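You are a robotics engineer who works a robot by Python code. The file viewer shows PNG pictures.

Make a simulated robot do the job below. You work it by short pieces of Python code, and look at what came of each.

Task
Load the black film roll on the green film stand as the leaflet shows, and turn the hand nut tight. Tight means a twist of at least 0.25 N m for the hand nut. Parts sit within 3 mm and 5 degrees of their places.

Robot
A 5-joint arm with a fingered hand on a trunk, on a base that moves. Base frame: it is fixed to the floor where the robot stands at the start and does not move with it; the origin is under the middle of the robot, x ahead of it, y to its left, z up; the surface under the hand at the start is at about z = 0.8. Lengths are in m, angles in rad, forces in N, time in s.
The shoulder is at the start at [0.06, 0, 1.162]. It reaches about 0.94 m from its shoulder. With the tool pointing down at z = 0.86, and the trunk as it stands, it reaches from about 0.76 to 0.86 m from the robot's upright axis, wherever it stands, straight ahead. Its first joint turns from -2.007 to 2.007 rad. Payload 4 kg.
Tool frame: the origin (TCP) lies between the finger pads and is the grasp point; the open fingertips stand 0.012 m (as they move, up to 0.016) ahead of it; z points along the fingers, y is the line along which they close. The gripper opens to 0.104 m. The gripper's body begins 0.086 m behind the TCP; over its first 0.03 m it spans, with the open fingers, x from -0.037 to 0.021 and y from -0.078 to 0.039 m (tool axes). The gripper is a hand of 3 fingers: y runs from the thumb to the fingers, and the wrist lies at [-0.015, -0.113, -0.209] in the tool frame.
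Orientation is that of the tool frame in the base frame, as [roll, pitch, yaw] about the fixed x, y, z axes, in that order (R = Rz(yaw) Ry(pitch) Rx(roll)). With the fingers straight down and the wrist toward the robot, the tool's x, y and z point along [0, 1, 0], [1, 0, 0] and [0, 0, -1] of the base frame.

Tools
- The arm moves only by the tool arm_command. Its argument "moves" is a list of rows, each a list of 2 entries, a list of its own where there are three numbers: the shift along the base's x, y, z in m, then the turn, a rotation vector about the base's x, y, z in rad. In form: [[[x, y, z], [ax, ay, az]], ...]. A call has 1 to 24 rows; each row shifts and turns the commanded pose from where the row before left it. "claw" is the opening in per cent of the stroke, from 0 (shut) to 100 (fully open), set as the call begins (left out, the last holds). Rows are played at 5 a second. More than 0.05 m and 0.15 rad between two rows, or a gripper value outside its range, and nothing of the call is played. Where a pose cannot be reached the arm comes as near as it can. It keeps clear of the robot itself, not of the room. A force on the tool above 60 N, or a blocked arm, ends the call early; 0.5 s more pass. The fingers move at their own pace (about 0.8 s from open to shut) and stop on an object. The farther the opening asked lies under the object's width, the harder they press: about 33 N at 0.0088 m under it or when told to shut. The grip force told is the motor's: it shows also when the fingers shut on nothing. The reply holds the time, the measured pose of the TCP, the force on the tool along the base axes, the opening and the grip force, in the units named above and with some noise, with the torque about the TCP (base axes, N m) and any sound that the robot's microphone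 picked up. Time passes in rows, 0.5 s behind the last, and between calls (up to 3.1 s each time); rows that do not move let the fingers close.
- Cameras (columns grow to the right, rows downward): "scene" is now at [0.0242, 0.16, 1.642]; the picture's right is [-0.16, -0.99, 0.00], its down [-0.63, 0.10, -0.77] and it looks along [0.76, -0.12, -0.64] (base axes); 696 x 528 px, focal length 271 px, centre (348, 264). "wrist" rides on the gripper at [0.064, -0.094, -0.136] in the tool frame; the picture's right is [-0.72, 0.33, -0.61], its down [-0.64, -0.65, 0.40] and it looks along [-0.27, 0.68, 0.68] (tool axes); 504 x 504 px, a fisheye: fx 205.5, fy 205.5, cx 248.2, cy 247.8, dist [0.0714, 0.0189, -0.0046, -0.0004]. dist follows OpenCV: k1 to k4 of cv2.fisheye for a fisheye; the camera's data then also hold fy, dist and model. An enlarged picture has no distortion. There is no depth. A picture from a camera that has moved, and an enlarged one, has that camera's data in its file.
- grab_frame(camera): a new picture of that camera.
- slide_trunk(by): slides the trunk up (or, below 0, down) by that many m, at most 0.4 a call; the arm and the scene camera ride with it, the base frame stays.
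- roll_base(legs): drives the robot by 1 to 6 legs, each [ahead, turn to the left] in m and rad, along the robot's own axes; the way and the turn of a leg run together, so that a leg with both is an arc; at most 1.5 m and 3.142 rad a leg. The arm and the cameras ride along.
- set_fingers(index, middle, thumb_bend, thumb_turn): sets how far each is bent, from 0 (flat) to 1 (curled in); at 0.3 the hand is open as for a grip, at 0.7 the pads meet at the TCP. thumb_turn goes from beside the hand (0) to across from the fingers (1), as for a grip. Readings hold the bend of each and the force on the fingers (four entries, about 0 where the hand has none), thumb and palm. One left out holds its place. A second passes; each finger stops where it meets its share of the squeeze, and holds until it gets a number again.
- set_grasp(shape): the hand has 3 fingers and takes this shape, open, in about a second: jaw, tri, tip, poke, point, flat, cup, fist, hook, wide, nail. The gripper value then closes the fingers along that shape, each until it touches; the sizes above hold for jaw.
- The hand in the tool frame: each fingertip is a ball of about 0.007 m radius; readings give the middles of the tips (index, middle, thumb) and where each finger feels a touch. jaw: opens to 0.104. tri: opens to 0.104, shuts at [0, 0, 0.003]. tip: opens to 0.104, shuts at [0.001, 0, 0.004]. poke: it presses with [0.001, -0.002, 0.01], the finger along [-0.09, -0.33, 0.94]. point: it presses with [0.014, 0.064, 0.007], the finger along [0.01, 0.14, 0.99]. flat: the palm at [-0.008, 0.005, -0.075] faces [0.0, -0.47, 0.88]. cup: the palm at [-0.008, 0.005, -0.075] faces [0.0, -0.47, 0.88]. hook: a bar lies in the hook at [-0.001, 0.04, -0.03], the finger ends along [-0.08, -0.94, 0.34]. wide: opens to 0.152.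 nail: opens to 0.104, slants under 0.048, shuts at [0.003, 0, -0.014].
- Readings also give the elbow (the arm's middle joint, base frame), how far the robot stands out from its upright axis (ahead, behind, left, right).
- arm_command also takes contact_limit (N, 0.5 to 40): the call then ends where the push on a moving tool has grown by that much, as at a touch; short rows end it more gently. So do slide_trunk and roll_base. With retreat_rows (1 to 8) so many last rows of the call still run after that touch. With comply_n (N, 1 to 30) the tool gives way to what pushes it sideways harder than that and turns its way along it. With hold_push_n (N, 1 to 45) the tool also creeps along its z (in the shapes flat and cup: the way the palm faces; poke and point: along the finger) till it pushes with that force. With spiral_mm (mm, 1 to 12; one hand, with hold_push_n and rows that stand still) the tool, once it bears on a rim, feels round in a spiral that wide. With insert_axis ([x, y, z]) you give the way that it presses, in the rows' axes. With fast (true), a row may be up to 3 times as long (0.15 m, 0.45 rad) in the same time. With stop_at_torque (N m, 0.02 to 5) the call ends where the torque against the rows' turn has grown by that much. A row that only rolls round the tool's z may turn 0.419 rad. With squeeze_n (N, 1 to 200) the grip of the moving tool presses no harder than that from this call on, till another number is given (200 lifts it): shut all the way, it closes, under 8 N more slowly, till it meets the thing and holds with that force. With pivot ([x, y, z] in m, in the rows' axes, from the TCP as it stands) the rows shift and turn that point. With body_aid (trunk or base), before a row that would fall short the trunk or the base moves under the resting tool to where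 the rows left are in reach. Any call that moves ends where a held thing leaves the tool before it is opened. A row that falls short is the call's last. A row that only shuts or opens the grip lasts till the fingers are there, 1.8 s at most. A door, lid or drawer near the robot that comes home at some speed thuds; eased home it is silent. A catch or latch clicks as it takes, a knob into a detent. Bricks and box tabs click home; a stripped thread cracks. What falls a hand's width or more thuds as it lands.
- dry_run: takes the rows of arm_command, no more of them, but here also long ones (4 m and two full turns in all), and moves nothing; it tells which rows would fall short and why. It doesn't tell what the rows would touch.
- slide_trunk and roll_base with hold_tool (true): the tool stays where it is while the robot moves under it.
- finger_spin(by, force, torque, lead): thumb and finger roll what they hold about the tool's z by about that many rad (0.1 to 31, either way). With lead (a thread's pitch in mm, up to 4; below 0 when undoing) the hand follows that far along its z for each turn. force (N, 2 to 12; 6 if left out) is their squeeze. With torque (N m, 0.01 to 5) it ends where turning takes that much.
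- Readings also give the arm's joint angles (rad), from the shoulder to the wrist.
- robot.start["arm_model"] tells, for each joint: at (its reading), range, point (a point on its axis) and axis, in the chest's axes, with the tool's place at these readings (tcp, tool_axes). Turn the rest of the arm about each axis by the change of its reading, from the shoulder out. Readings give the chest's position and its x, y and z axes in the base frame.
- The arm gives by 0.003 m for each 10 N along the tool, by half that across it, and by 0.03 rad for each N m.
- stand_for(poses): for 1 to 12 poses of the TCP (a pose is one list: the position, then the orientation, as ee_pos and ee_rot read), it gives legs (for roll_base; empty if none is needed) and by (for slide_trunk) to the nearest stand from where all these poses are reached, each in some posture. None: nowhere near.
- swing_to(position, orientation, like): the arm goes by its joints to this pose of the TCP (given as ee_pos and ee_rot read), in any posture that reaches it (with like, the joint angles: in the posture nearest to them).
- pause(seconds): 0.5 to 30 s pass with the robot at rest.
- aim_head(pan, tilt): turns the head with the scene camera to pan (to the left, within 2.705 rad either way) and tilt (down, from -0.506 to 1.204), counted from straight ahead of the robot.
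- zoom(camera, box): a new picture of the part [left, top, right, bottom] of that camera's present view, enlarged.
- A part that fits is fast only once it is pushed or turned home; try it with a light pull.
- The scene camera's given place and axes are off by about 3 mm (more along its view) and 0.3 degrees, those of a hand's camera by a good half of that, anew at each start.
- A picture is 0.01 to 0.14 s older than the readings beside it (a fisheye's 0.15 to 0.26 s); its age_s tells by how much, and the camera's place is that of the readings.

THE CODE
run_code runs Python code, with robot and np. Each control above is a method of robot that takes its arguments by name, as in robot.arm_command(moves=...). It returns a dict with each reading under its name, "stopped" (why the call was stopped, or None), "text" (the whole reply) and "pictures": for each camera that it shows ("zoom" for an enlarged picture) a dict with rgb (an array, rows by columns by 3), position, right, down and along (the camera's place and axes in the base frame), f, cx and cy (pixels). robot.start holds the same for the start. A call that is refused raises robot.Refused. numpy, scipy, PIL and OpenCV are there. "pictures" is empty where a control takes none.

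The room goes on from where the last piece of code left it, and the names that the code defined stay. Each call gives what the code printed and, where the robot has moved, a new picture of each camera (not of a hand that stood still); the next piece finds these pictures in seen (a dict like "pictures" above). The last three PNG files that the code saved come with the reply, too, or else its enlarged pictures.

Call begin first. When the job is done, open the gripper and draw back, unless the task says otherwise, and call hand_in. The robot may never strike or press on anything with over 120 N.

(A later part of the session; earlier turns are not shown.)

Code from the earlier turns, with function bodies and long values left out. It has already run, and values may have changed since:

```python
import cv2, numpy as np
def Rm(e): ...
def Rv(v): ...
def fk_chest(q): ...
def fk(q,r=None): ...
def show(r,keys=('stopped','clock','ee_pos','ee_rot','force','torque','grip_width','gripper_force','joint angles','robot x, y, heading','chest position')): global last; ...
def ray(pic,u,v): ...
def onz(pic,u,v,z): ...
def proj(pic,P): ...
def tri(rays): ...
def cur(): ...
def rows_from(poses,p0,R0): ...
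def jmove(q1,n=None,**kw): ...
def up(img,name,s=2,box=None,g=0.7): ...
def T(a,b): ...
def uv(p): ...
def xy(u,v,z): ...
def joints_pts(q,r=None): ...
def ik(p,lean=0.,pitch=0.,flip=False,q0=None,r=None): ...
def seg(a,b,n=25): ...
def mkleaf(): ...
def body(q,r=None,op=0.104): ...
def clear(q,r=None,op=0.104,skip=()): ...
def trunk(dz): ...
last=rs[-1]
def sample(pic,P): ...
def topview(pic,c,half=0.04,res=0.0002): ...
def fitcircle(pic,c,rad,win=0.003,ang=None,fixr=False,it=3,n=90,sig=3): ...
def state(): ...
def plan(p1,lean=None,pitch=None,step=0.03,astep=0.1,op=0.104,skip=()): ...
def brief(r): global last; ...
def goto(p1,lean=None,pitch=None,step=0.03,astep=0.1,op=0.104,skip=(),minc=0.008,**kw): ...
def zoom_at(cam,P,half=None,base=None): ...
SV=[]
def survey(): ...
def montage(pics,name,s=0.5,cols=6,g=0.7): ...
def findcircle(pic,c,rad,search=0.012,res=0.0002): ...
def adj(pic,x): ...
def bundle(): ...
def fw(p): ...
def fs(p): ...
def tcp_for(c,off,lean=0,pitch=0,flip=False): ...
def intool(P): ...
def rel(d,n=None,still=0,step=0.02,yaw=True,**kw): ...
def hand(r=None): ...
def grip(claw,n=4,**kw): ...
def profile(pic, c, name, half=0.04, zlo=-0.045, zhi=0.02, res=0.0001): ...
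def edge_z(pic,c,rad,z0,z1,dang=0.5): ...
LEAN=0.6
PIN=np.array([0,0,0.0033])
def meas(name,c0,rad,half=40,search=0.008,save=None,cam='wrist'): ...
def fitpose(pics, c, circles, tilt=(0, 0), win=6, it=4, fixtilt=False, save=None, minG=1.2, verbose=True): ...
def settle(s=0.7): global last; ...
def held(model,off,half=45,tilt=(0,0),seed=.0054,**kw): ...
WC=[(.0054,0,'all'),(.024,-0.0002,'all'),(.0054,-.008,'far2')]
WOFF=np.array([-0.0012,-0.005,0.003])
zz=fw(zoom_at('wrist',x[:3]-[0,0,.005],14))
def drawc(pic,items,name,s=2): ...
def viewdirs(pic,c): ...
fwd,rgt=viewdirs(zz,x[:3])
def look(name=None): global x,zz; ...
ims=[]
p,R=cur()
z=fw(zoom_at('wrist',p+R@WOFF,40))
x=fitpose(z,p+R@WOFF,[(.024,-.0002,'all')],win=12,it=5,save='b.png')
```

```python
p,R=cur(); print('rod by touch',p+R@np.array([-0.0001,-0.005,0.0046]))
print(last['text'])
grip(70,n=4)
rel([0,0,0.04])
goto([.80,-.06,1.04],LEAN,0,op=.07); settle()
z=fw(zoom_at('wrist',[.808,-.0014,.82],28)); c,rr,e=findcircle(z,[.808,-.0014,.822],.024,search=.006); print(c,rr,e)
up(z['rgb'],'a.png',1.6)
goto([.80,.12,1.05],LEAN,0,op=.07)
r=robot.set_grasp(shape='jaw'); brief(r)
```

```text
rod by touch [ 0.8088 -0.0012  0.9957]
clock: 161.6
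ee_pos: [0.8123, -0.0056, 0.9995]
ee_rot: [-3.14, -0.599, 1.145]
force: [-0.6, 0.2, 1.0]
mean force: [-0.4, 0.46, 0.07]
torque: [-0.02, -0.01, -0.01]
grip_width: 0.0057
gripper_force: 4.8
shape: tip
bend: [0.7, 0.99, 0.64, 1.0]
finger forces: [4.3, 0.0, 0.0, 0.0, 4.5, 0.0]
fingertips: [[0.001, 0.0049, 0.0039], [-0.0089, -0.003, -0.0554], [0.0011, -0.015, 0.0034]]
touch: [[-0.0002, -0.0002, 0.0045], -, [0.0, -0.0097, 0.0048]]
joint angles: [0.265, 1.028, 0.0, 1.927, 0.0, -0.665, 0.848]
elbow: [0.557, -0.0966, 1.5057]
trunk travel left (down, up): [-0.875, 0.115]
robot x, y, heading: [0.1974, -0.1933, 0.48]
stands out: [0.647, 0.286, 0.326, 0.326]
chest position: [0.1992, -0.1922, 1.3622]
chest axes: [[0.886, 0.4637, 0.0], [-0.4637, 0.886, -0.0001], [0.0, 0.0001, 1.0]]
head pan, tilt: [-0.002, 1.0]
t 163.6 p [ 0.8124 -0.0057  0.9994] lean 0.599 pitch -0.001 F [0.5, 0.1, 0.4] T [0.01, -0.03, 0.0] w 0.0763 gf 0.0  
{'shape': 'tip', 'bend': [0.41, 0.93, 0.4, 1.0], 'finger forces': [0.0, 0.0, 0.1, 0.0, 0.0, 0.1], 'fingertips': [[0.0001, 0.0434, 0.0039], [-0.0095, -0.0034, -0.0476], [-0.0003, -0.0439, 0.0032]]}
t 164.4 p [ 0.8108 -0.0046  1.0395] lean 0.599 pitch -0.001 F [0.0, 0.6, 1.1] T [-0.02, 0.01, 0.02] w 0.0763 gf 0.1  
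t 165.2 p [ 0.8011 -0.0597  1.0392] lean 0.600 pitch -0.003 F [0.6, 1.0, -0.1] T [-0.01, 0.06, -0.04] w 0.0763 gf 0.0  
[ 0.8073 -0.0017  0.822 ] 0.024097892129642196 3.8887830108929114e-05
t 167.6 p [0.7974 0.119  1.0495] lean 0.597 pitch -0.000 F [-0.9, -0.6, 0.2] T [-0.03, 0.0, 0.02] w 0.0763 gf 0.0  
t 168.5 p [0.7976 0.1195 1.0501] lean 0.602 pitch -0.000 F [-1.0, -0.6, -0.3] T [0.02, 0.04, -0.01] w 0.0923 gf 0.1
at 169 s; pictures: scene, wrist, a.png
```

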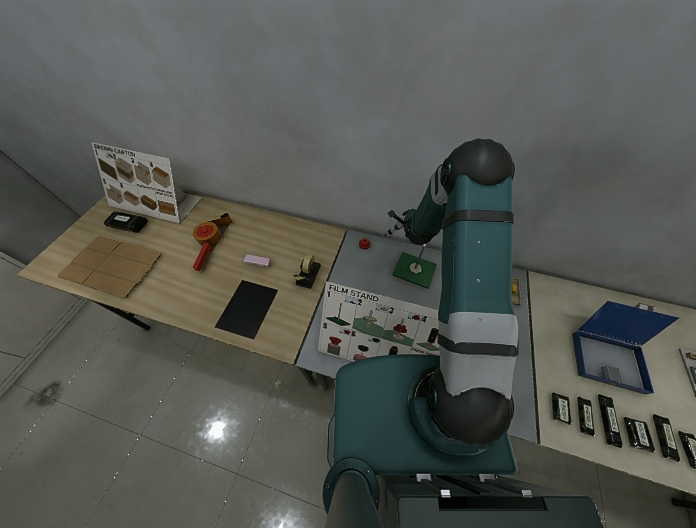

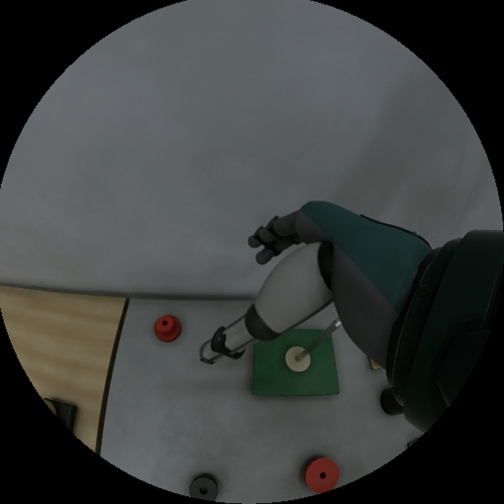

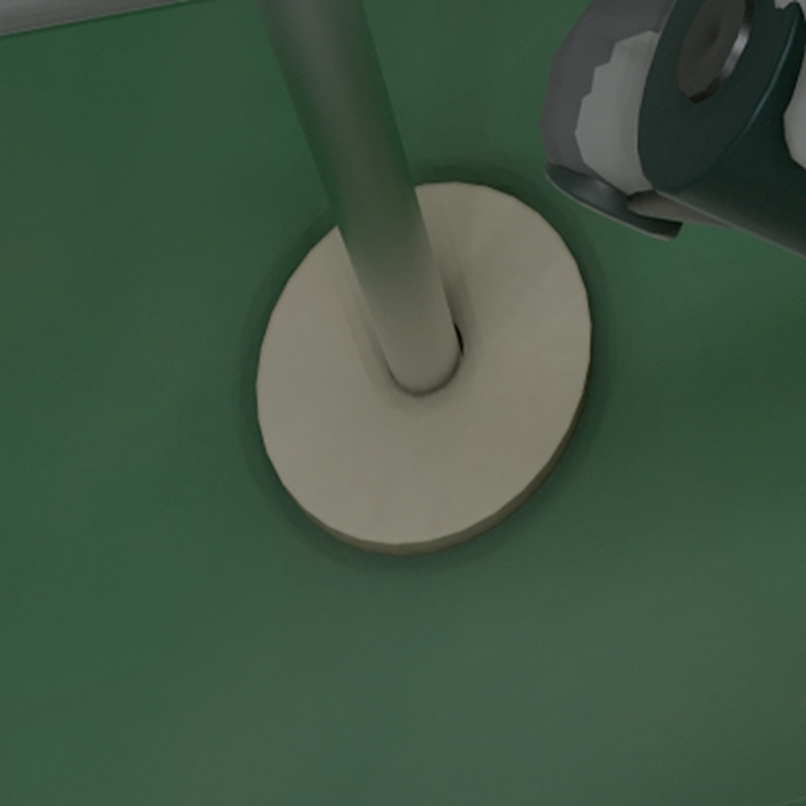

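```python
ROD=np.array([.8082,-.0014,.997])
r=robot.set_grasp(shape='tip'); brief(r)
goto([.81,.22,.96],LEAN,0)
grip(52,n=3)
P1=np.array([.8336,.2537,.829])
goto(tcp_for(P1+[0,0,.02],PIN,LEAN),LEAN,0,op=.055); settle()
c,pic=meas('plug1',P1,.0054,half=50,save='a.png')
print(fitcircle(pic,c,.016,win=.001))
print(fitcircle(pic,c-[0,0,.02],.0275,win=.002))
zp=fs(zoom_at('scene',P1)); up(zp['rgb'],'b.png',1.5)
for pc in (fw(SV[0]['z']['plug1']),fw(SV[1]['z']['plug1']),fw(SV[4]['z']['plug1'])):
    cc,rr,e=findcircle(pc,P1,.0054); print(cc,rr,[(rad,edge_z(pc,cc,rad,-0.035,0.002)) for rad in (.0185,.0275)])
```

```text
t 169.9 p [0.7977 0.1193 1.0501] lean 0.602 pitch -0.000 F [-0.2, -0.5, 0.1] T [0.02, -0.01, 0.02] w 0.0928 gf 0.1  
t 171.5 p [0.812  0.2221 0.9612] lean 0.598 pitch -0.002 F [0.0, -0.4, 0.0] T [0.01, -0.03, 0.03] w 0.0928 gf 0.1  
t 173.3 p [0.8096 0.2206 0.9607] lean 0.598 pitch -0.002 F [0.5, -0.2, -0.3] T [0.01, 0.0, -0.03] w 0.0534 gf 0.1  
{'shape': 'tip', 'bend': [0.49, 0.93, 0.49, 1.0], 'finger forces': [0.1, 0.0, 0.0, 0.0, 0.0, 0.0], 'fingertips': [[-0.0001, 0.0342, 0.0039], [-0.0092, -0.0038, -0.0464], [-0.0001, -0.0351, 0.0027]]}
t 174.6 p [0.8369 0.2544 0.8521] lean 0.602 pitch -0.001 F [-0.6, 0.1, -0.7] T [0.04, 0.04, -0.04] w 0.0539 gf 0.1  
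plug1 wrist [0.8339 0.2534 0.829 ] r 0.00544 e 0.00002 rel pinch [-0.0027 -0.0015 -0.0219] (across -0.0017 along -0.0026)
(array([0.834 , 0.2535, 0.829 ]), np.float64(0.016168486414694955), 0.00016007462180422406)
(array([0.8339, 0.2534, 0.809 ]), np.float64(0.027699224117465036), 0.00015728492664092604)
[0.8346 0.2535 0.829 ] 0.0053897627979397214 [(0.0185, [(np.float64(-0.0204), np.float64(2.3)), (np.float64(-0.0174), np.float64(0.5))]), (0.0275, [(np.float64(-0.0334), np.float64(0.5)), (np.float64(-0.0323), np.float64(0.6)), (np.float64(-0.0294), np.float64(4.5)), (np.float64(-0.0277), np.float64(0.7)), (np.float64(-0.0203), np.float64(3.4)), (np.float64(-0.0043), np.float64(1.3))])]
[0.8336 0.2568 0.829 ] 0.005397430409158981 [(0.0185, [(np.float64(-0.0205), np.float64(1.7))]), (0.0275, [(np.float64(-0.0294), np.float64(3.7)), (np.float64(-0.0275), np.float64(0.6)), (np.float64(-0.0205), np.float64(2.5)), (np.float64(-0.0006), np.float64(0.9))])]
[0.8351 0.2547 0.829 ] 0.005399403297831977 [(0.0185, [(np.float64(-0.0204), np.float64(1.8)), (np.float64(-0.0185), np.float64(0.6))]), (0.0275, [(np.float64(-0.0291), np.float64(4.1)), (np.float64(-0.0276), np.float64(0.7)), (np.float64(-0.0203), np.float64(2.6)), (np.float64(-0.0002), np.float64(0.9))])]
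at 175 s; pictures: scene, wrist, a.png, b.png
```

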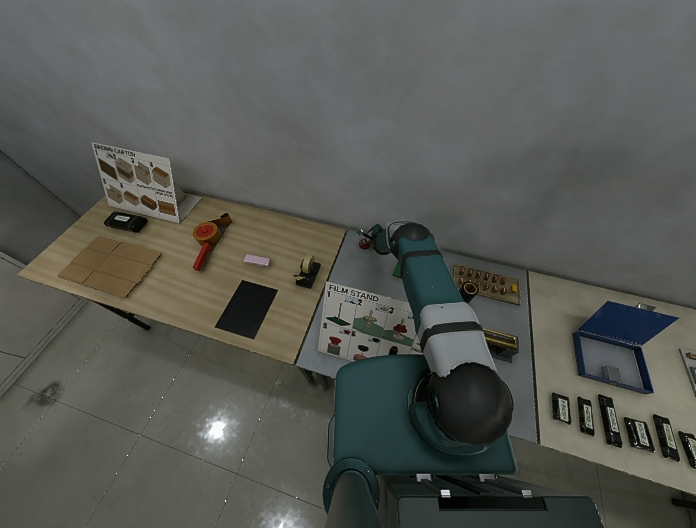

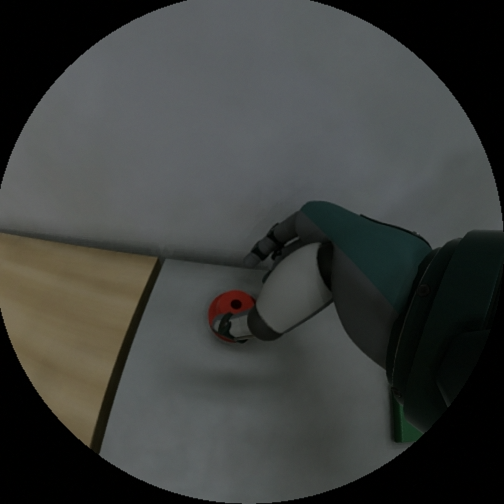

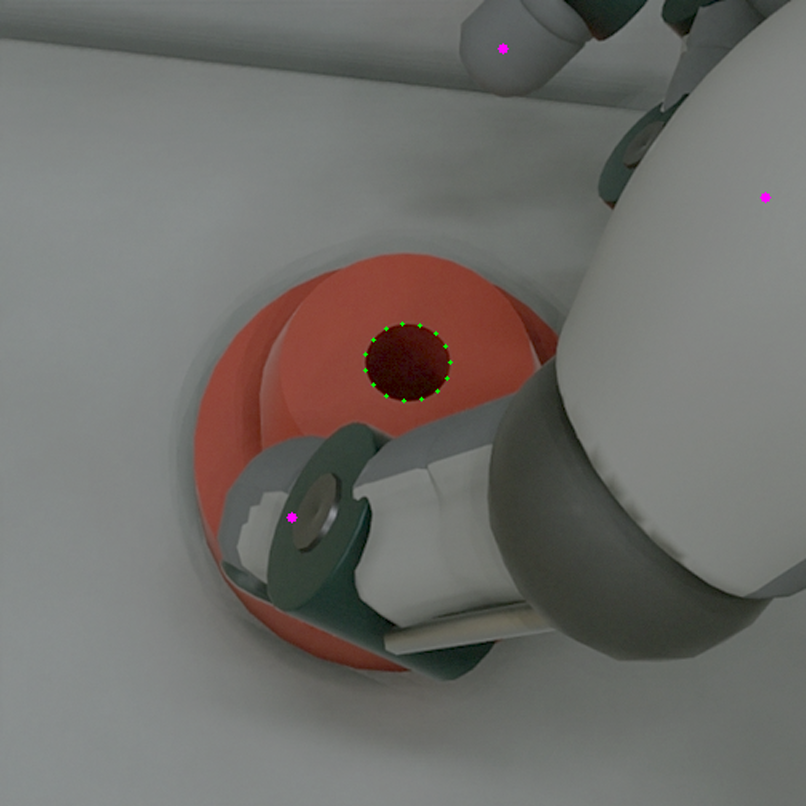

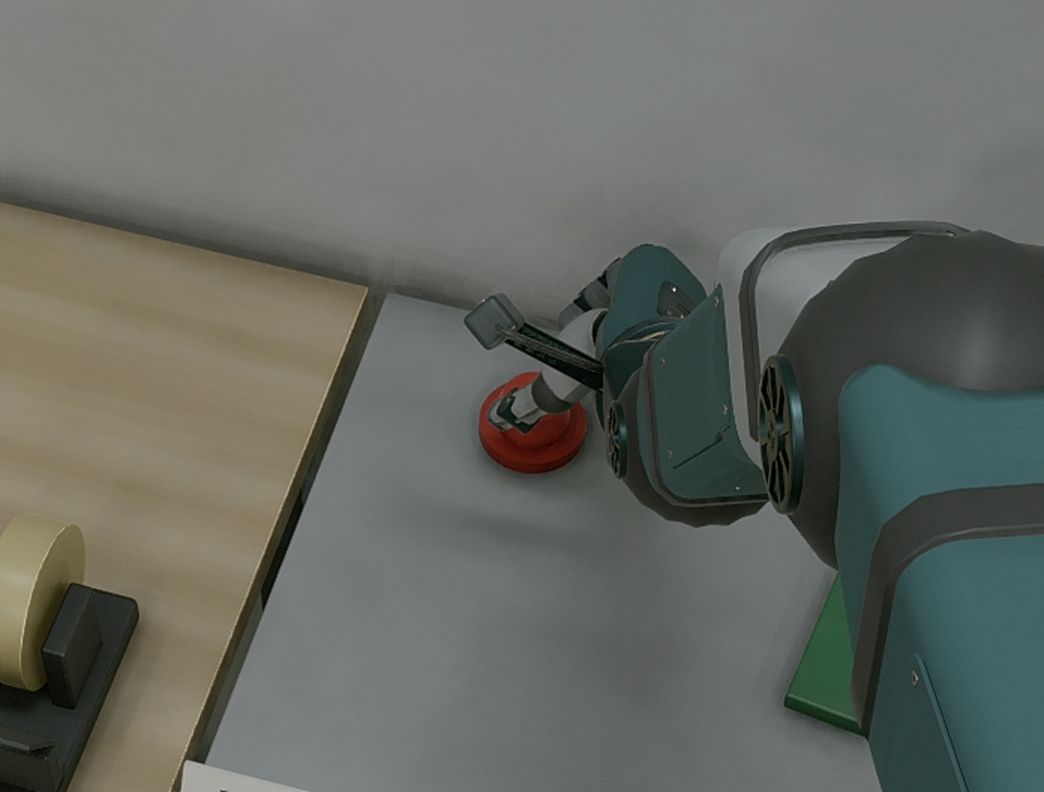

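```python
rel([-0.0025,-0.0013,-0.012],n=3)
rel([0,0,-0.018],step=0.003,contact_limit=2); settle(); hand()
c,pic=meas('plug1',P1,.0054,half=50,save='a.png')
```

```text
t 176.1 p [0.8342 0.2511 0.8406] lean 0.602 pitch 0.000 F [0.6, -1.1, -0.1] T [0.0, -0.02, 0.0] w 0.0539 gf 0.1  
t 177.8 p [0.8337 0.2516 0.8213] lean 0.602 pitch 0.000 F [-0.3, -0.2, -0.1] T [0.0, -0.03, 0.02] w 0.0539 gf 0.1  
{'shape': 'tip', 'bend': [0.49, 0.93, 0.49, 1.0], 'finger forces': [0.0, 0.0, 0.0, 0.0, 0.1, 0.0], 'fingertips': [[-0.0001, 0.0342, 0.0039], [-0.0092, -0.0038, -0.0464], [-0.0001, -0.0351, 0.0027]]}
plug1 wrist [0.8341 0.2528 0.829 ] r 0.00545 e 0.00002 rel pinch [ 0.0003 -0.0006  0.0104] (across -0.0006 along 0.0003)
at 179 s; pictures: scene, wrist, a.png
```

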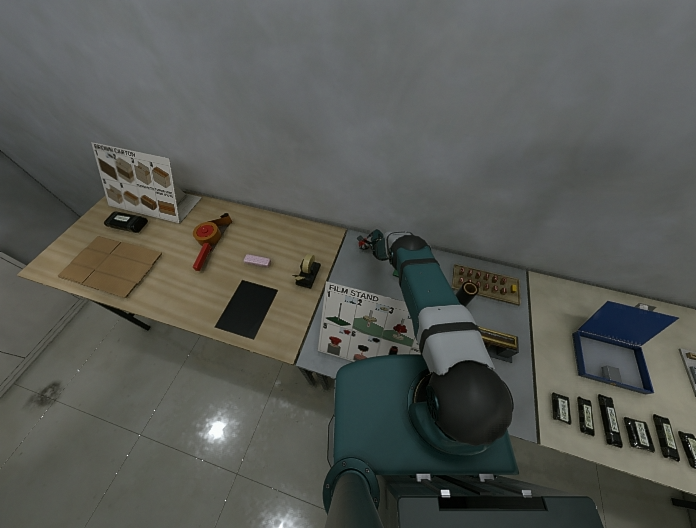

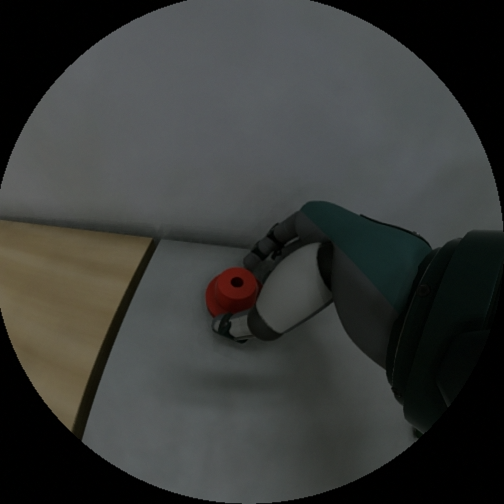

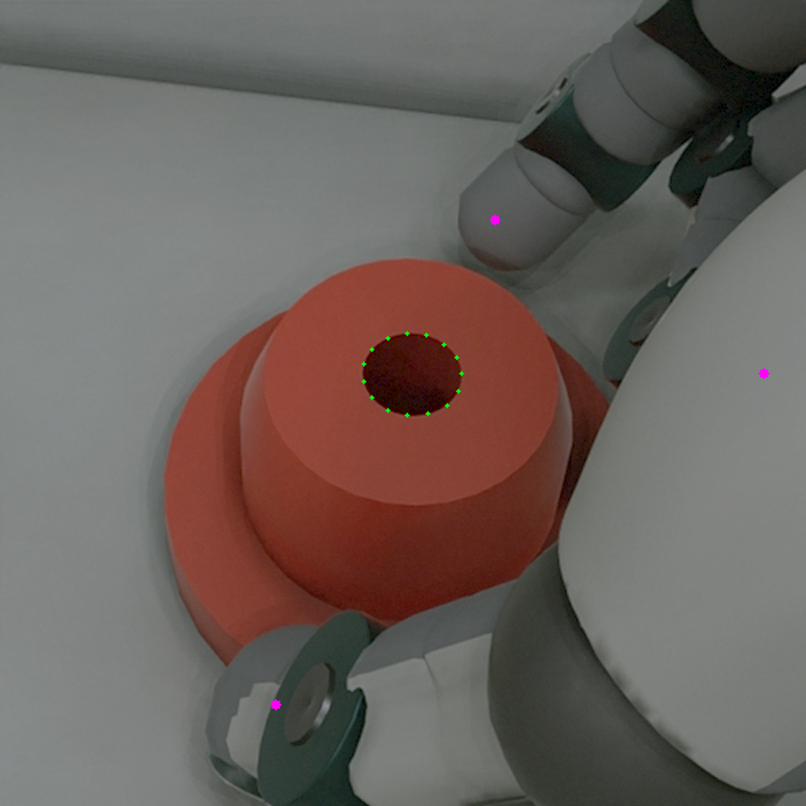

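```python
rel([0,-0.0004,0.0003],n=1)
grip(0,n=6,squeeze_n=7); settle(); hand()
c,pic=meas('plug1',P1,.0054,half=50,save='a.png')
```

```text
t 178.8 p [0.8337 0.2515 0.8213] lean 0.602 pitch 0.000 F [0.1, 0.8, 0.2] T [-0.02, -0.02, 0.01] w 0.0539 gf 0.1  
t 181.4 p [0.8341 0.2506 0.8225] lean 0.604 pitch 0.004 F [0.0, 0.0, 0.9] T [0.01, 0.0, -0.04] w 0.0294 gf 6.7  
{'shape': 'tip', 'bend': [0.58, 1.0, 0.57, 1.0], 'finger forces': [6.7, 0.0, 0.1, 0.0, 7.2, 0.0], 'fingertips': [[-0.0002, 0.021, 0.0039], [-0.0094, -0.0027, -0.0579], [0.0001, -0.0244, 0.0033]], 'touch': [[0.0009, 0.0168, 0.0047], None, [0.0009, -0.0206, 0.004]]}
{'shape': 'tip', 'bend': [0.58, 1.0, 0.57, 1.0], 'finger forces': [6.8, 0.1, 0.0, 0.1, 7.2, 0.0], 'fingertips': [[-0.0002, 0.021, 0.0039], [-0.0088, -0.0031, -0.059], [0.0001, -0.0244, 0.0033]], 'touch': [[0.0005, 0.0177, 0.0054], None, [0.0012, -0.0198, 0.0039]]}
plug1 wrist [0.8331 0.252  0.829 ] r 0.00546 e 0.00002 rel pinch [-0.0012 -0.0005  0.0092] (across -0.0006 along -0.0012)
at 182 s; pictures: scene, wrist, a.png
```

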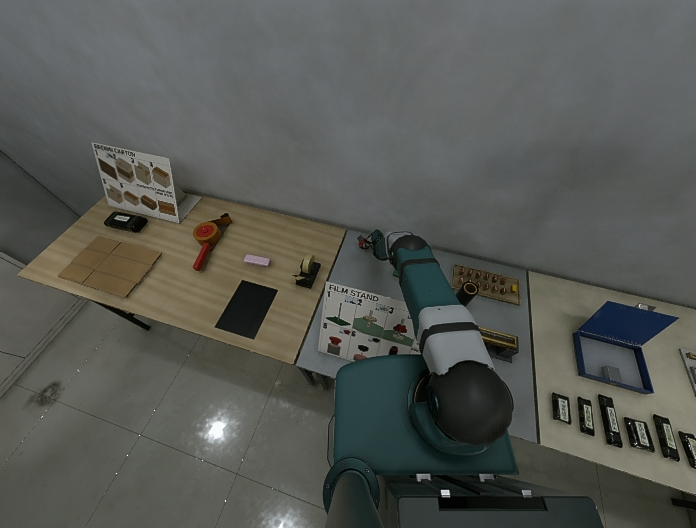

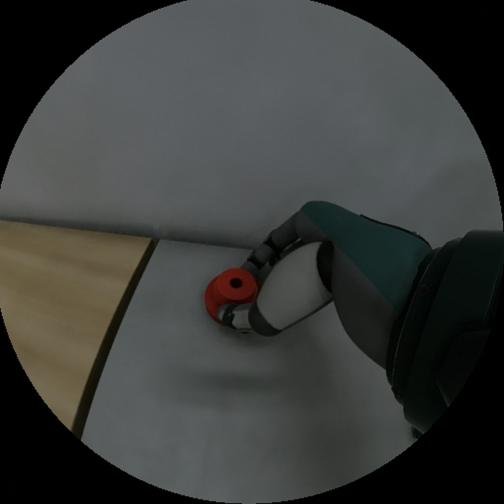

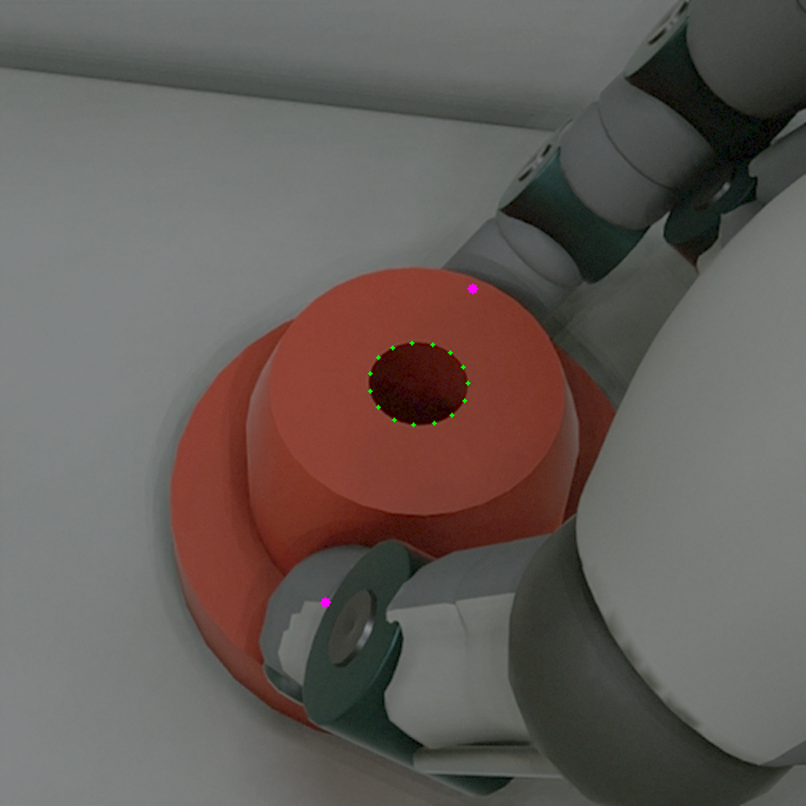

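```python
PC=[(.0054,0,'all'),(.016,0,'all'),(.0275,-.0203,'all'),(.0275,-.029,'near')]
POFF=intool(c)
x,o,z=held(PC,POFF,half=45,win=8,it=5)
rel([0,0,0.015],step=0.004); settle(); hand()
x,POFF,z=held(PC,POFF,half=45,win=8,it=5,save='a.png')
```

```text
fit [ 0.8314  0.2515  0.8314 -0.0034  0.0001] n 269 med res 0.21 inl 226
in tool [ 0.0057 -0.0028 -0.007 ] cam in tool [ 0.0632 -0.0953 -0.1388]
t 183.2 p [0.8349 0.2484 0.8389] lean 0.605 pitch 0.002 F [0.6, 0.1, -0.3] T [0.0, 0.01, 0.0] w 0.0293 gf 7.2  
{'shape': 'tip', 'bend': [0.58, 1.0, 0.57, 1.0], 'finger forces': [6.8, 0.1, 0.0, 0.0, 7.0, 0.0], 'fingertips': [[-0.0002, 0.021, 0.0039], [-0.0088, -0.0031, -0.059], [0.0001, -0.0244, 0.0033]], 'touch': [[0.0008, 0.0169, 0.0049], None, [0.0014, -0.0204, 0.0031]]}
fit [ 0.8317  0.2517  0.8458 -0.0042  0.0056] n 268 med res 0.20 inl 230
in tool [ 0.0067 -0.0032 -0.0042] cam in tool [ 0.0643 -0.096  -0.1362]
at 184 s; pictures: scene, wrist, a.png
```

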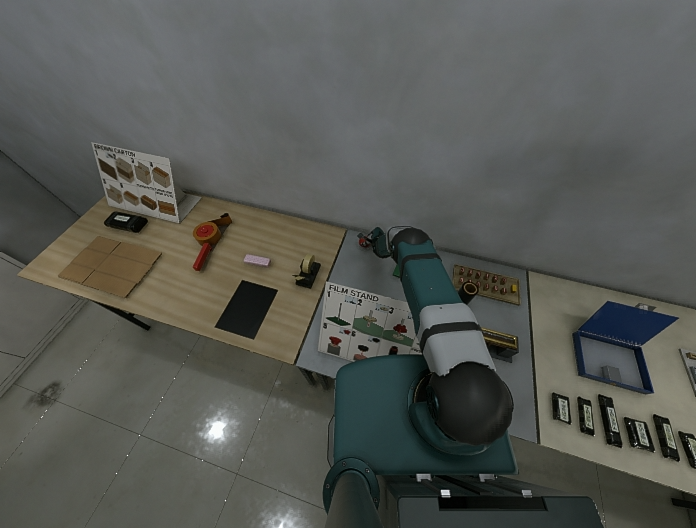

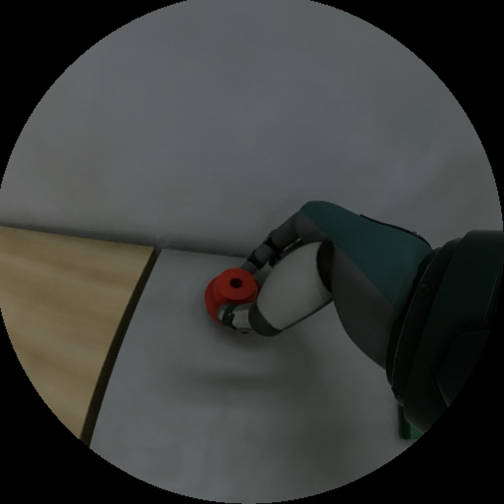

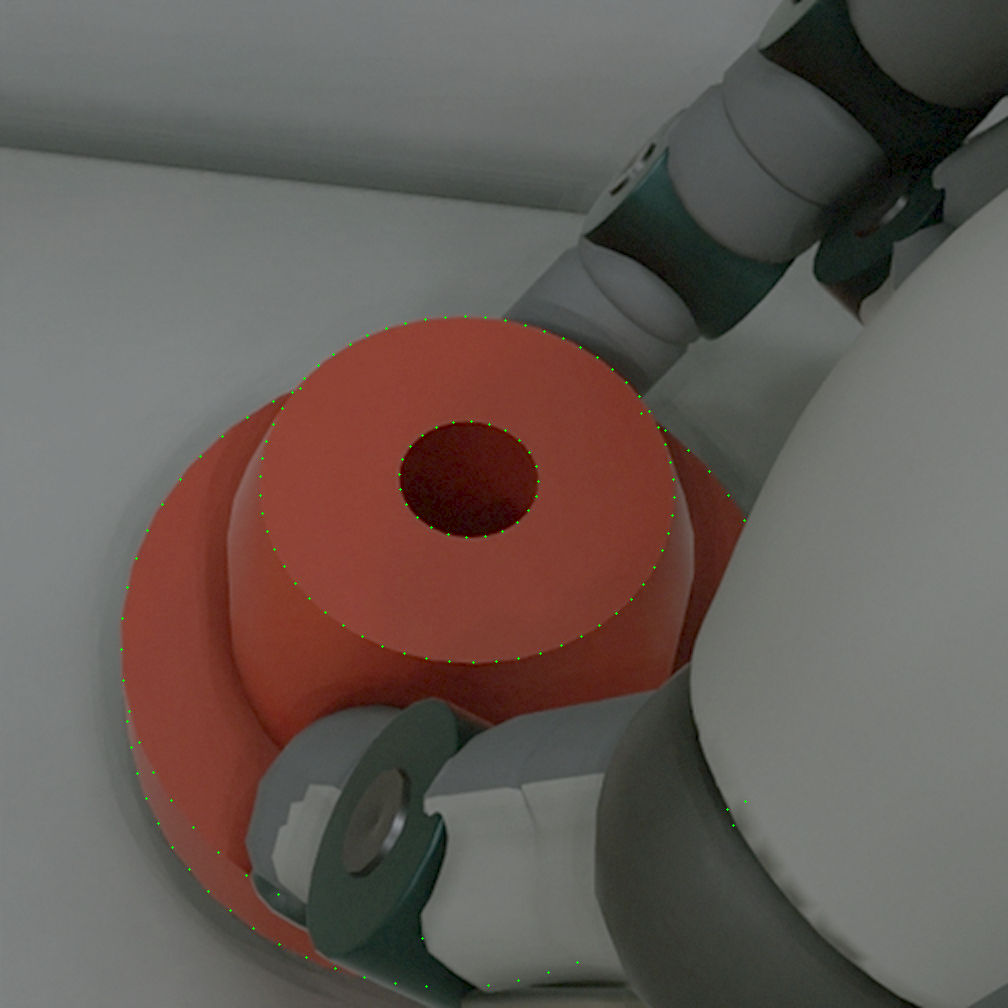

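```python
S=1.013
PC=[(.0054*S,0,'all'),(.016*S,0,'all'),(.0275*S,-.0203*S,'all'),(.0275*S,-.029*S,'near')]
ROD=np.array([.808,-.0015,.997]); CAMT=np.array([.0641,-.0948,-.1378])
def held2(model,off,**kw):
    x,o,z=held(model,off,**kw); p,R=cur()
    o2=o-intool(z['position'])+CAMT      # offset in the tool, free of the readings' noise
    est=(x[:3]+p+R@o2)/2
    print('   off',o2,'est',est); return x,o2,est,z
x,POFF,est,z=held2(PC,POFF,half=45,win=8,it=5)
goto([.82,.22,.93],LEAN,0,op=.04,step=.025)
goto([.80,.12,1.06],LEAN,0,op=.04,step=.025)
goto(tcp_for(ROD+[0,0,.029+.03],POFF,LEAN),LEAN,0,op=.04,step=.02); settle()
x,POFF,est,z=held2(PC,POFF,half=45,win=8,it=5)
d=ROD-est; rel([d[0],d[1],-0.012]); E=[]
for i in range(4):
    settle(); x,POFF,est,z=held2(PC,POFF,half=45,win=8,it=5); E.append(est)
    if i<3: rel([0,0,-0.0045])
print(np.mean(E,0)-ROD); hand()
zz=fw(zoom_at('wrist',ROD-[0,0,.07],60))
im=cv2.resize(zz['rgb'],None,fx=2,fy=2,interpolation=cv2.INTER_CUBIC); fwd,rgt=viewdirs(zz,x[:3])
for zt in np.arange(.825,.99,.005):
    for s in(-1,1):
        a=proj(zz,np.r_[x[:2],zt]+s*.005*rgt)[0]; cv2.circle(im,(int(a[0]*2),int(a[1]*2)),1,(255,0,255),-1)
up(im,'a.png',1,g=.55)
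```

```text
fit [ 0.8329  0.252   0.844  -0.0042  0.0058] n 271 med res 0.20 inl 228
in tool [ 0.006  -0.0021 -0.0026] cam in tool [ 0.0643 -0.096  -0.1362]
   off [ 0.0058 -0.0008 -0.0042] est [0.8335 0.2514 0.8446]
t 185.3 p [0.8172 0.2212 0.9298] lean 0.598 pitch -0.000 F [-0.4, -0.6, 0.1] T [0.01, -0.04, 0.01] w 0.0293 gf 6.6  
t 187.4 p [0.8029 0.1213 1.0581] lean 0.601 pitch -0.002 F [-1.0, -0.4, -1.1] T [-0.02, 0.0, 0.0] w 0.0292 gf 6.9  
t 189.2 p [ 0.8039 -0.0058  1.0509] lean 0.602 pitch 0.002 F [-0.5, -0.3, 0.1] T [-0.02, 0.0, -0.01] w 0.0306 gf 7.1  
fit [ 0.8055 -0.0028  1.0577 -0.0145 -0.0156] n 274 med res 0.20 inl 236
in tool [ 0.0067 -0.0002 -0.0036] cam in tool [ 0.0642 -0.0936 -0.1372]
   off [ 0.0065 -0.0014 -0.0042] est [ 0.8048 -0.0027  1.0579]
t 191.1 p [ 0.8089 -0.0045  1.0394] lean 0.605 pitch 0.003 F [-0.2, 0.3, -0.4] T [0.01, 0.0, -0.02] w 0.0293 gf 6.9  
fit [ 0.8081 -0.0004  1.0469 -0.0126 -0.0129] n 275 med res 0.20 inl 232
in tool [ 0.0071 -0.0024 -0.0043] cam in tool [ 0.065  -0.0954 -0.1384]
   off [ 0.0063 -0.0017 -0.0038] est [ 0.8083 -0.0007  1.0464]
t 192.5 p [ 0.808  -0.0038  1.0331] lean 0.605 pitch 0.003 F [-0.1, 0.5, -0.3] T [0.02, 0.05, 0.01] w 0.0293 gf 6.7  
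fit [ 0.8084  0.0004  1.0404 -0.0113 -0.0139] n 276 med res 0.20 inl 234
in tool [ 0.0072 -0.0014 -0.0034] cam in tool [ 0.0648 -0.0945 -0.1375]
   off [ 0.0065 -0.0018 -0.0037] est [0.8081 0.0001 1.0403]
t 193.8 p [ 0.8083 -0.0033  1.0294] lean 0.602 pitch 0.002 F [-0.8, 0.3, 0.6] T [-0.02, -0.03, 0.01] w 0.0293 gf 6.7  
fit [ 0.8086  0.0006  1.0356 -0.0124 -0.0149] n 279 med res 0.20 inl 238
in tool [ 0.0066 -0.0016 -0.0033] cam in tool [ 0.0637 -0.0949 -0.1372]
   off [ 0.007  -0.0015 -0.0039] est [0.8086 0.0005 1.036 ]
t 195.0 p [ 0.8099 -0.0034  1.0245] lean 0.602 pitch 0.002 F [-0.3, -0.2, -0.4] T [-0.02, 0.0, -0.02] w 0.0293 gf 6.6  
fit [ 0.8109  0.0006  1.0326 -0.0138 -0.0158] n 277 med res 0.20 inl 231
in tool [ 0.008  -0.0006 -0.0042] cam in tool [ 0.0652 -0.0942 -0.1381]
   off [ 0.0069 -0.0011 -0.0038] est [0.8105 0.0004 1.0321]
[0.0009 0.0016 0.0417]
{'shape': 'tip', 'bend': [0.59, 1.0, 0.58, 1.0], 'finger forces': [6.6, 0.0, 0.0, 0.0, 6.6, 0.0], 'fingertips': [[0.0011, 0.0203, 0.0039], [-0.0088, -0.0031, -0.059], [0.0001, -0.0267, 0.0022]], 'touch': [[0.0026, 0.0157, 0.0045], None, [0.002, -0.0196, 0.0041]]}
at 196 s; pictures: scene, wrist, a.png
```

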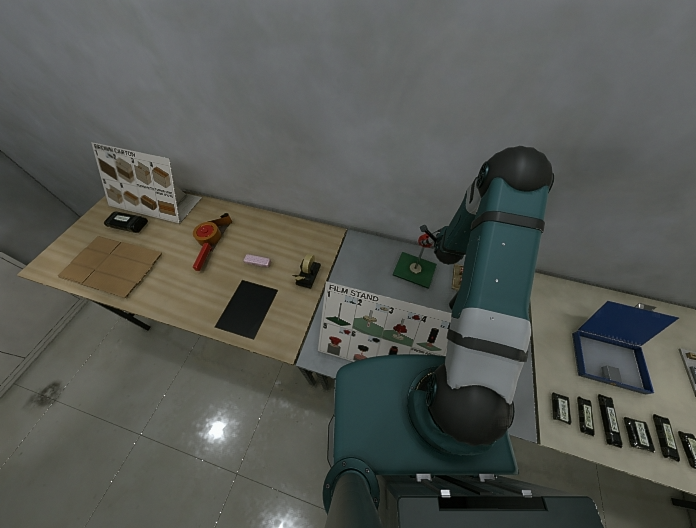

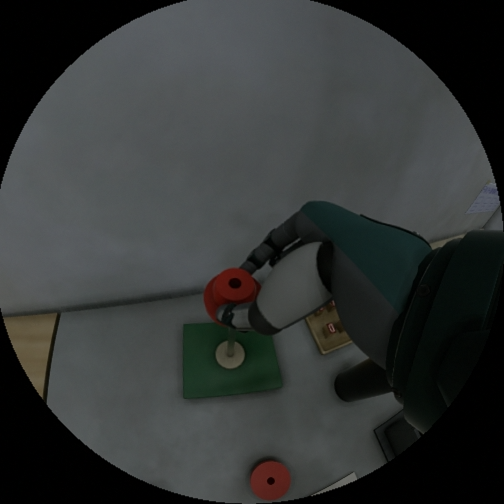

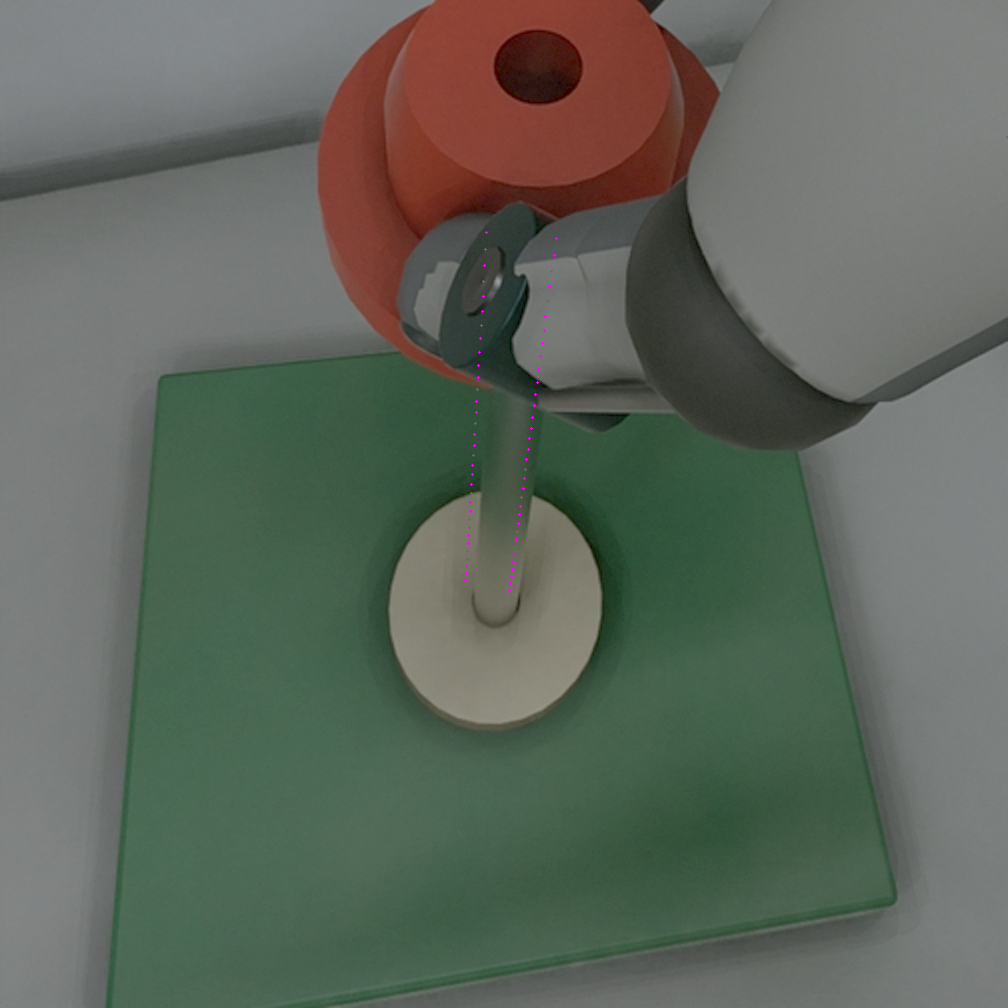

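```python
def vs_washer(x,h):
    z=fw(zoom_at('wrist',[.808,-.0015,.823],24)); c,rr,e=findcircle(z,[.808,-.0015,.823],.024,search=.006)
    b=x[:3]+Rv([x[3],x[4],0])@np.array([0,0,-h]); print('   washer',c,round(rr,5),'bottom-washer',b-c); return b-c
vs_washer(x,.0294)
rel([-0.0018,-0.0014,-0.001],n=2)
for i in range(2):
    settle(); x,POFF,est,z=held2(PC,POFF,half=45,win=8,it=5); vs_washer(x,.0294)
    if i==0: rel([0,0,-0.002],n=2)
hand()
```

```text
washer [ 0.809  -0.0014  0.823 ] 0.02402 bottom-washer [0.0023 0.0015 0.1802]
t 196.3 p [ 0.808  -0.0046  1.0251] lean 0.602 pitch 0.002 F [0.4, -0.4, -0.7] T [-0.03, 0.0, -0.03] w 0.0292 gf 7.3  
fit [ 0.808  -0.0021  1.0308 -0.0118  0.005 ] n 279 med res 0.20 inl 233
in tool [ 0.0051 -0.001  -0.0034] cam in tool [ 0.0628 -0.0949 -0.1375]
   off [ 0.0064 -0.0009 -0.0037] est [ 0.8083 -0.0017  1.0313]
   washer [ 0.8073 -0.0024  0.823 ] 0.02404 bottom-washer [ 0.0005 -0.0001  0.1784]
t 197.7 p [ 0.8071 -0.0052  1.0216] lean 0.602 pitch 0.002 F [-0.6, -0.6, 0.2] T [0.01, 0.03, 0.01] w 0.0285 gf 6.6  
fit [ 0.8086 -0.002   1.0299 -0.0132  0.0051] n 280 med res 0.20 inl 235
in tool [ 0.0075 -0.     -0.0048] cam in tool [ 0.0654 -0.0941 -0.1387]
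   off [ 0.0062 -0.0008 -0.0038] est [ 0.8081 -0.0021  1.0291]
   washer [ 0.808  -0.0026  0.823 ] 0.0241 bottom-washer [0.0005 0.0002 0.1775]
{'shape': 'tip', 'bend': [0.58, 1.0, 0.58, 1.0], 'finger forces': [6.6, 0.0, 0.0, 0.0, 6.6, 0.1], 'fingertips': [[-0.0003, 0.0206, 0.0033], [-0.0088, -0.0031, -0.059], [-0.0004, -0.0245, 0.003]], 'touch': [[0.0012, 0.0169, 0.0049], None, [0.0016, -0.0199, 0.0039]]}
at 198 s; pictures: scene, wrist, 361_zoom.png, 365_zoom.png, 367_zoom.png
```

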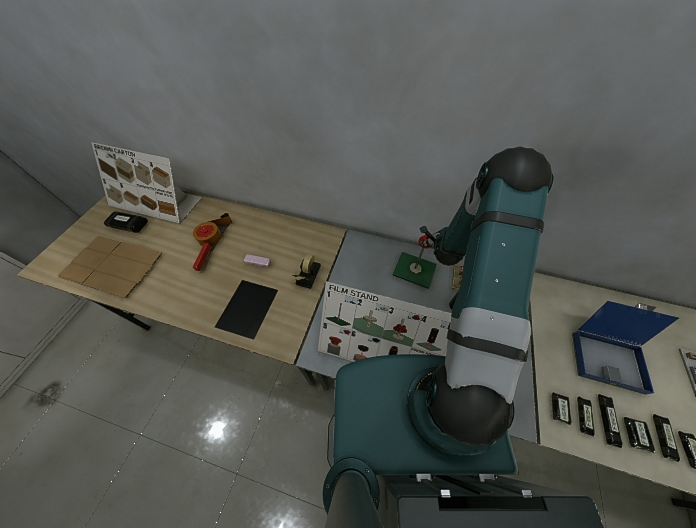

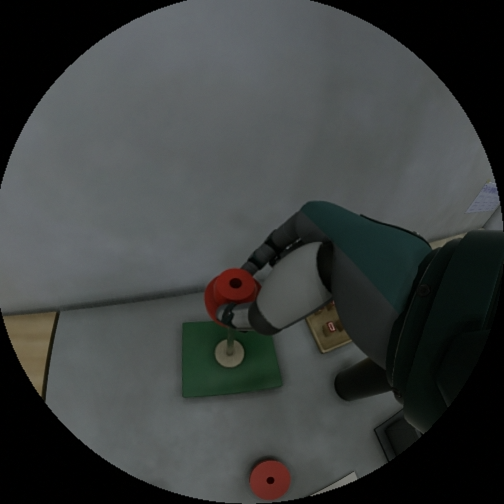

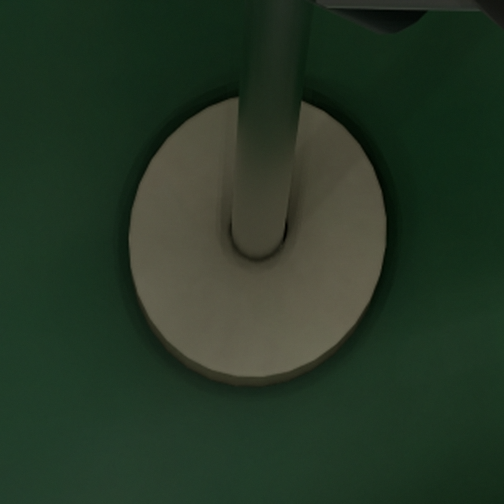

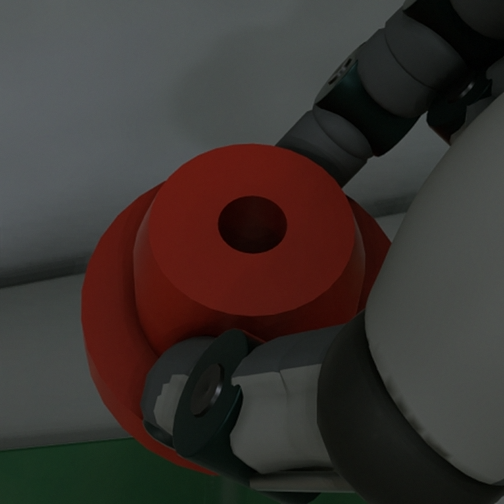

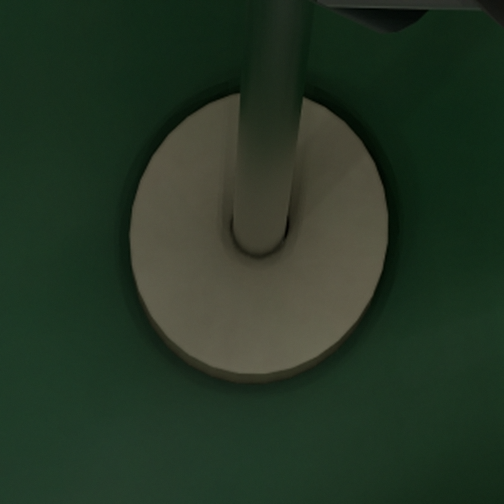

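```python
rel([-0.0002,0.0003,-0.001],n=1)
r=rel([0,0,-0.012],step=0.0012,contact_limit=2.5); settle(); print(last['mean force']); hand()
x,o,est,z=held2(PC,POFF,half=45,win=8,it=5,save='a.png')
```

```text
t 199.0 p [ 0.8077 -0.0051  1.02  ] lean 0.602 pitch 0.002 F [0.1, -0.4, 0.7] T [-0.02, -0.01, 0.0] w 0.0286 gf 7.1  
t 201.7 p [ 0.8096 -0.0041  1.0082] lean 0.603 pitch 0.001 F [-0.5, 0.1, -0.4] T [0.01, -0.02, 0.02] w 0.0286 gf 7.0  
[-0.09, -0.07, 0.04]
{'shape': 'tip', 'bend': [0.58, 1.0, 0.58, 1.0], 'finger forces': [6.6, 0.0, 0.0, 0.0, 6.5, 0.0], 'fingertips': [[-0.0003, 0.0206, 0.0033], [-0.0088, -0.0031, -0.059], [-0.0004, -0.0245, 0.003]], 'touch': [[0.0004, 0.0168, 0.0044], None, [0.001, -0.0195, 0.0039]]}
fit [ 0.8078 -0.0004  1.0166 -0.0275 -0.0086] n 276 med res 0.20 inl 234
in tool [ 0.0069 -0.0032 -0.0055] cam in tool [ 0.0642 -0.0971 -0.1397]
   off [ 0.0068 -0.0009 -0.0036] est [ 0.809  -0.0005  1.0158]
at 202 s; pictures: scene, wrist, a.png
```

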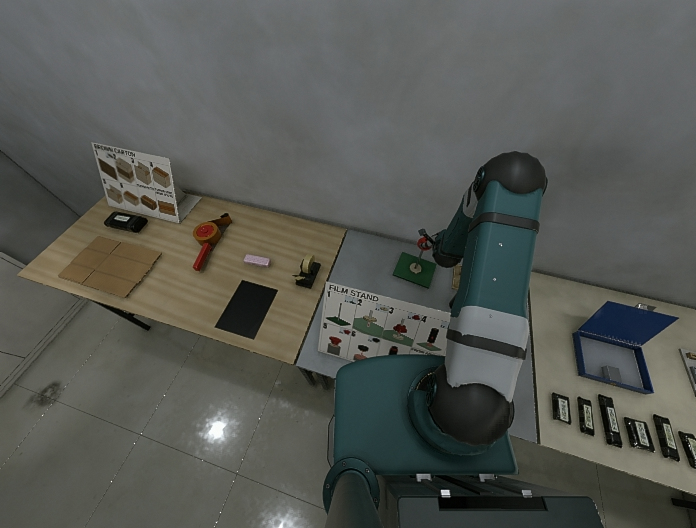

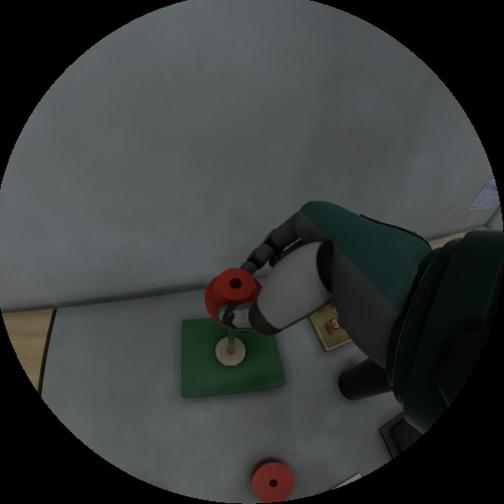

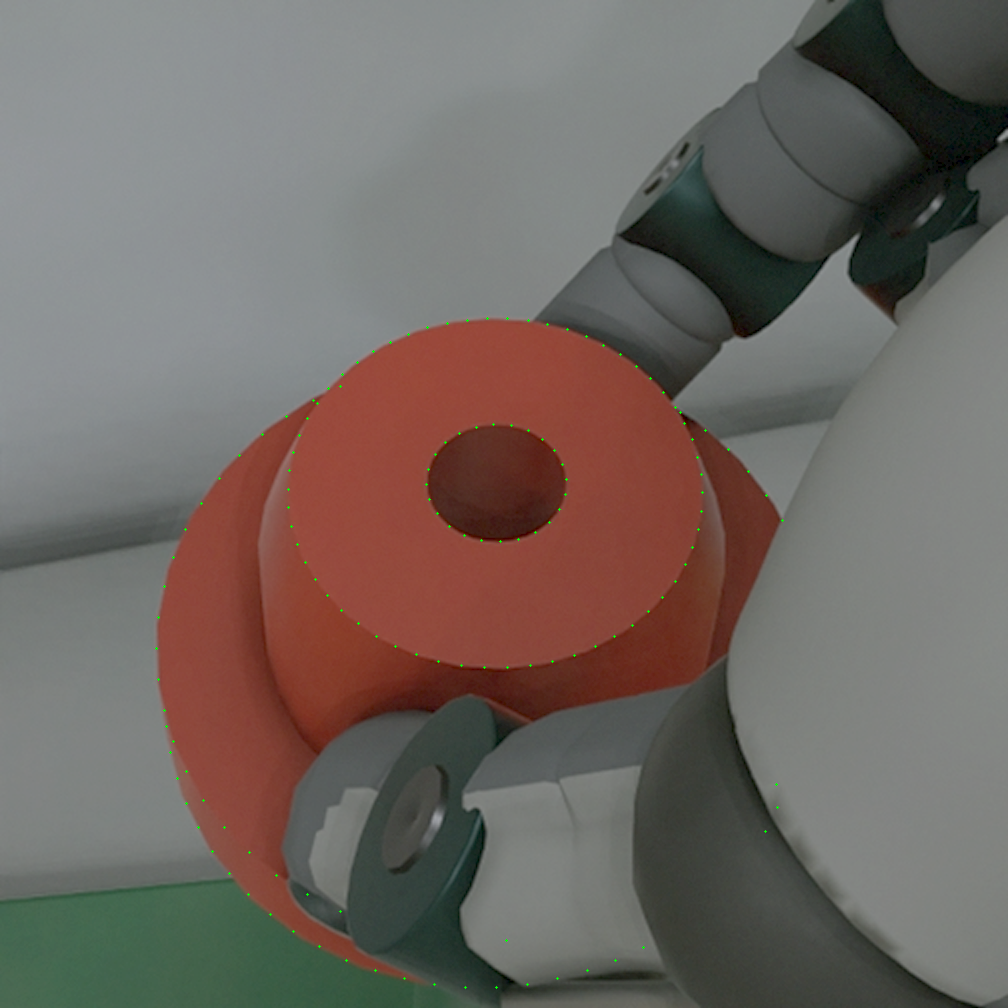

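```python
r=rel([-0.0004,-0.0007,-0.01],step=0.002,contact_limit=3)
if not r['stopped']:
    r=rel([0,0,-0.03],step=0.003,contact_limit=3)
settle(); print(last['mean force']); hand()
x,o,est,z=held2(PC,POFF,half=60,win=8,it=5,save='a.png')
```

```text
t 204.1 p [ 0.808  -0.0057  0.9979] lean 0.603 pitch 0.003 F [0.4, 0.0, -0.4] T [0.01, 0.01, 0.02] w 0.0287 gf 7.1  
t 206.5 p [ 0.8073 -0.0047  0.9693] lean 0.603 pitch 0.003 F [0.2, -0.4, 0.3] T [-0.02, -0.02, 0.03] w 0.0287 gf 7.2  
[0.08, 0.15, -0.26]
{'shape': 'tip', 'bend': [0.58, 1.0, 0.58, 1.0], 'finger forces': [6.8, 0.0, 0.1, 0.1, 6.7, 0.1], 'fingertips': [[-0.0003, 0.0206, 0.0033], [-0.0088, -0.0031, -0.059], [-0.0005, -0.0254, 0.003]], 'touch': [[0.0012, 0.0173, 0.0047], None, [0.001, -0.0198, 0.0036]]}
fit [ 0.814  -0.0055  0.9752  0.0151  0.0746] n 153 med res 0.86 inl 49
in tool [ 0.0051  0.0066 -0.0035] cam in tool [ 0.0632 -0.0941 -0.1373]
   off [ 0.0061  0.0059 -0.0039] est [ 0.8138 -0.0051  0.9756]
at 207 s; pictures: scene, wrist, a.png
```

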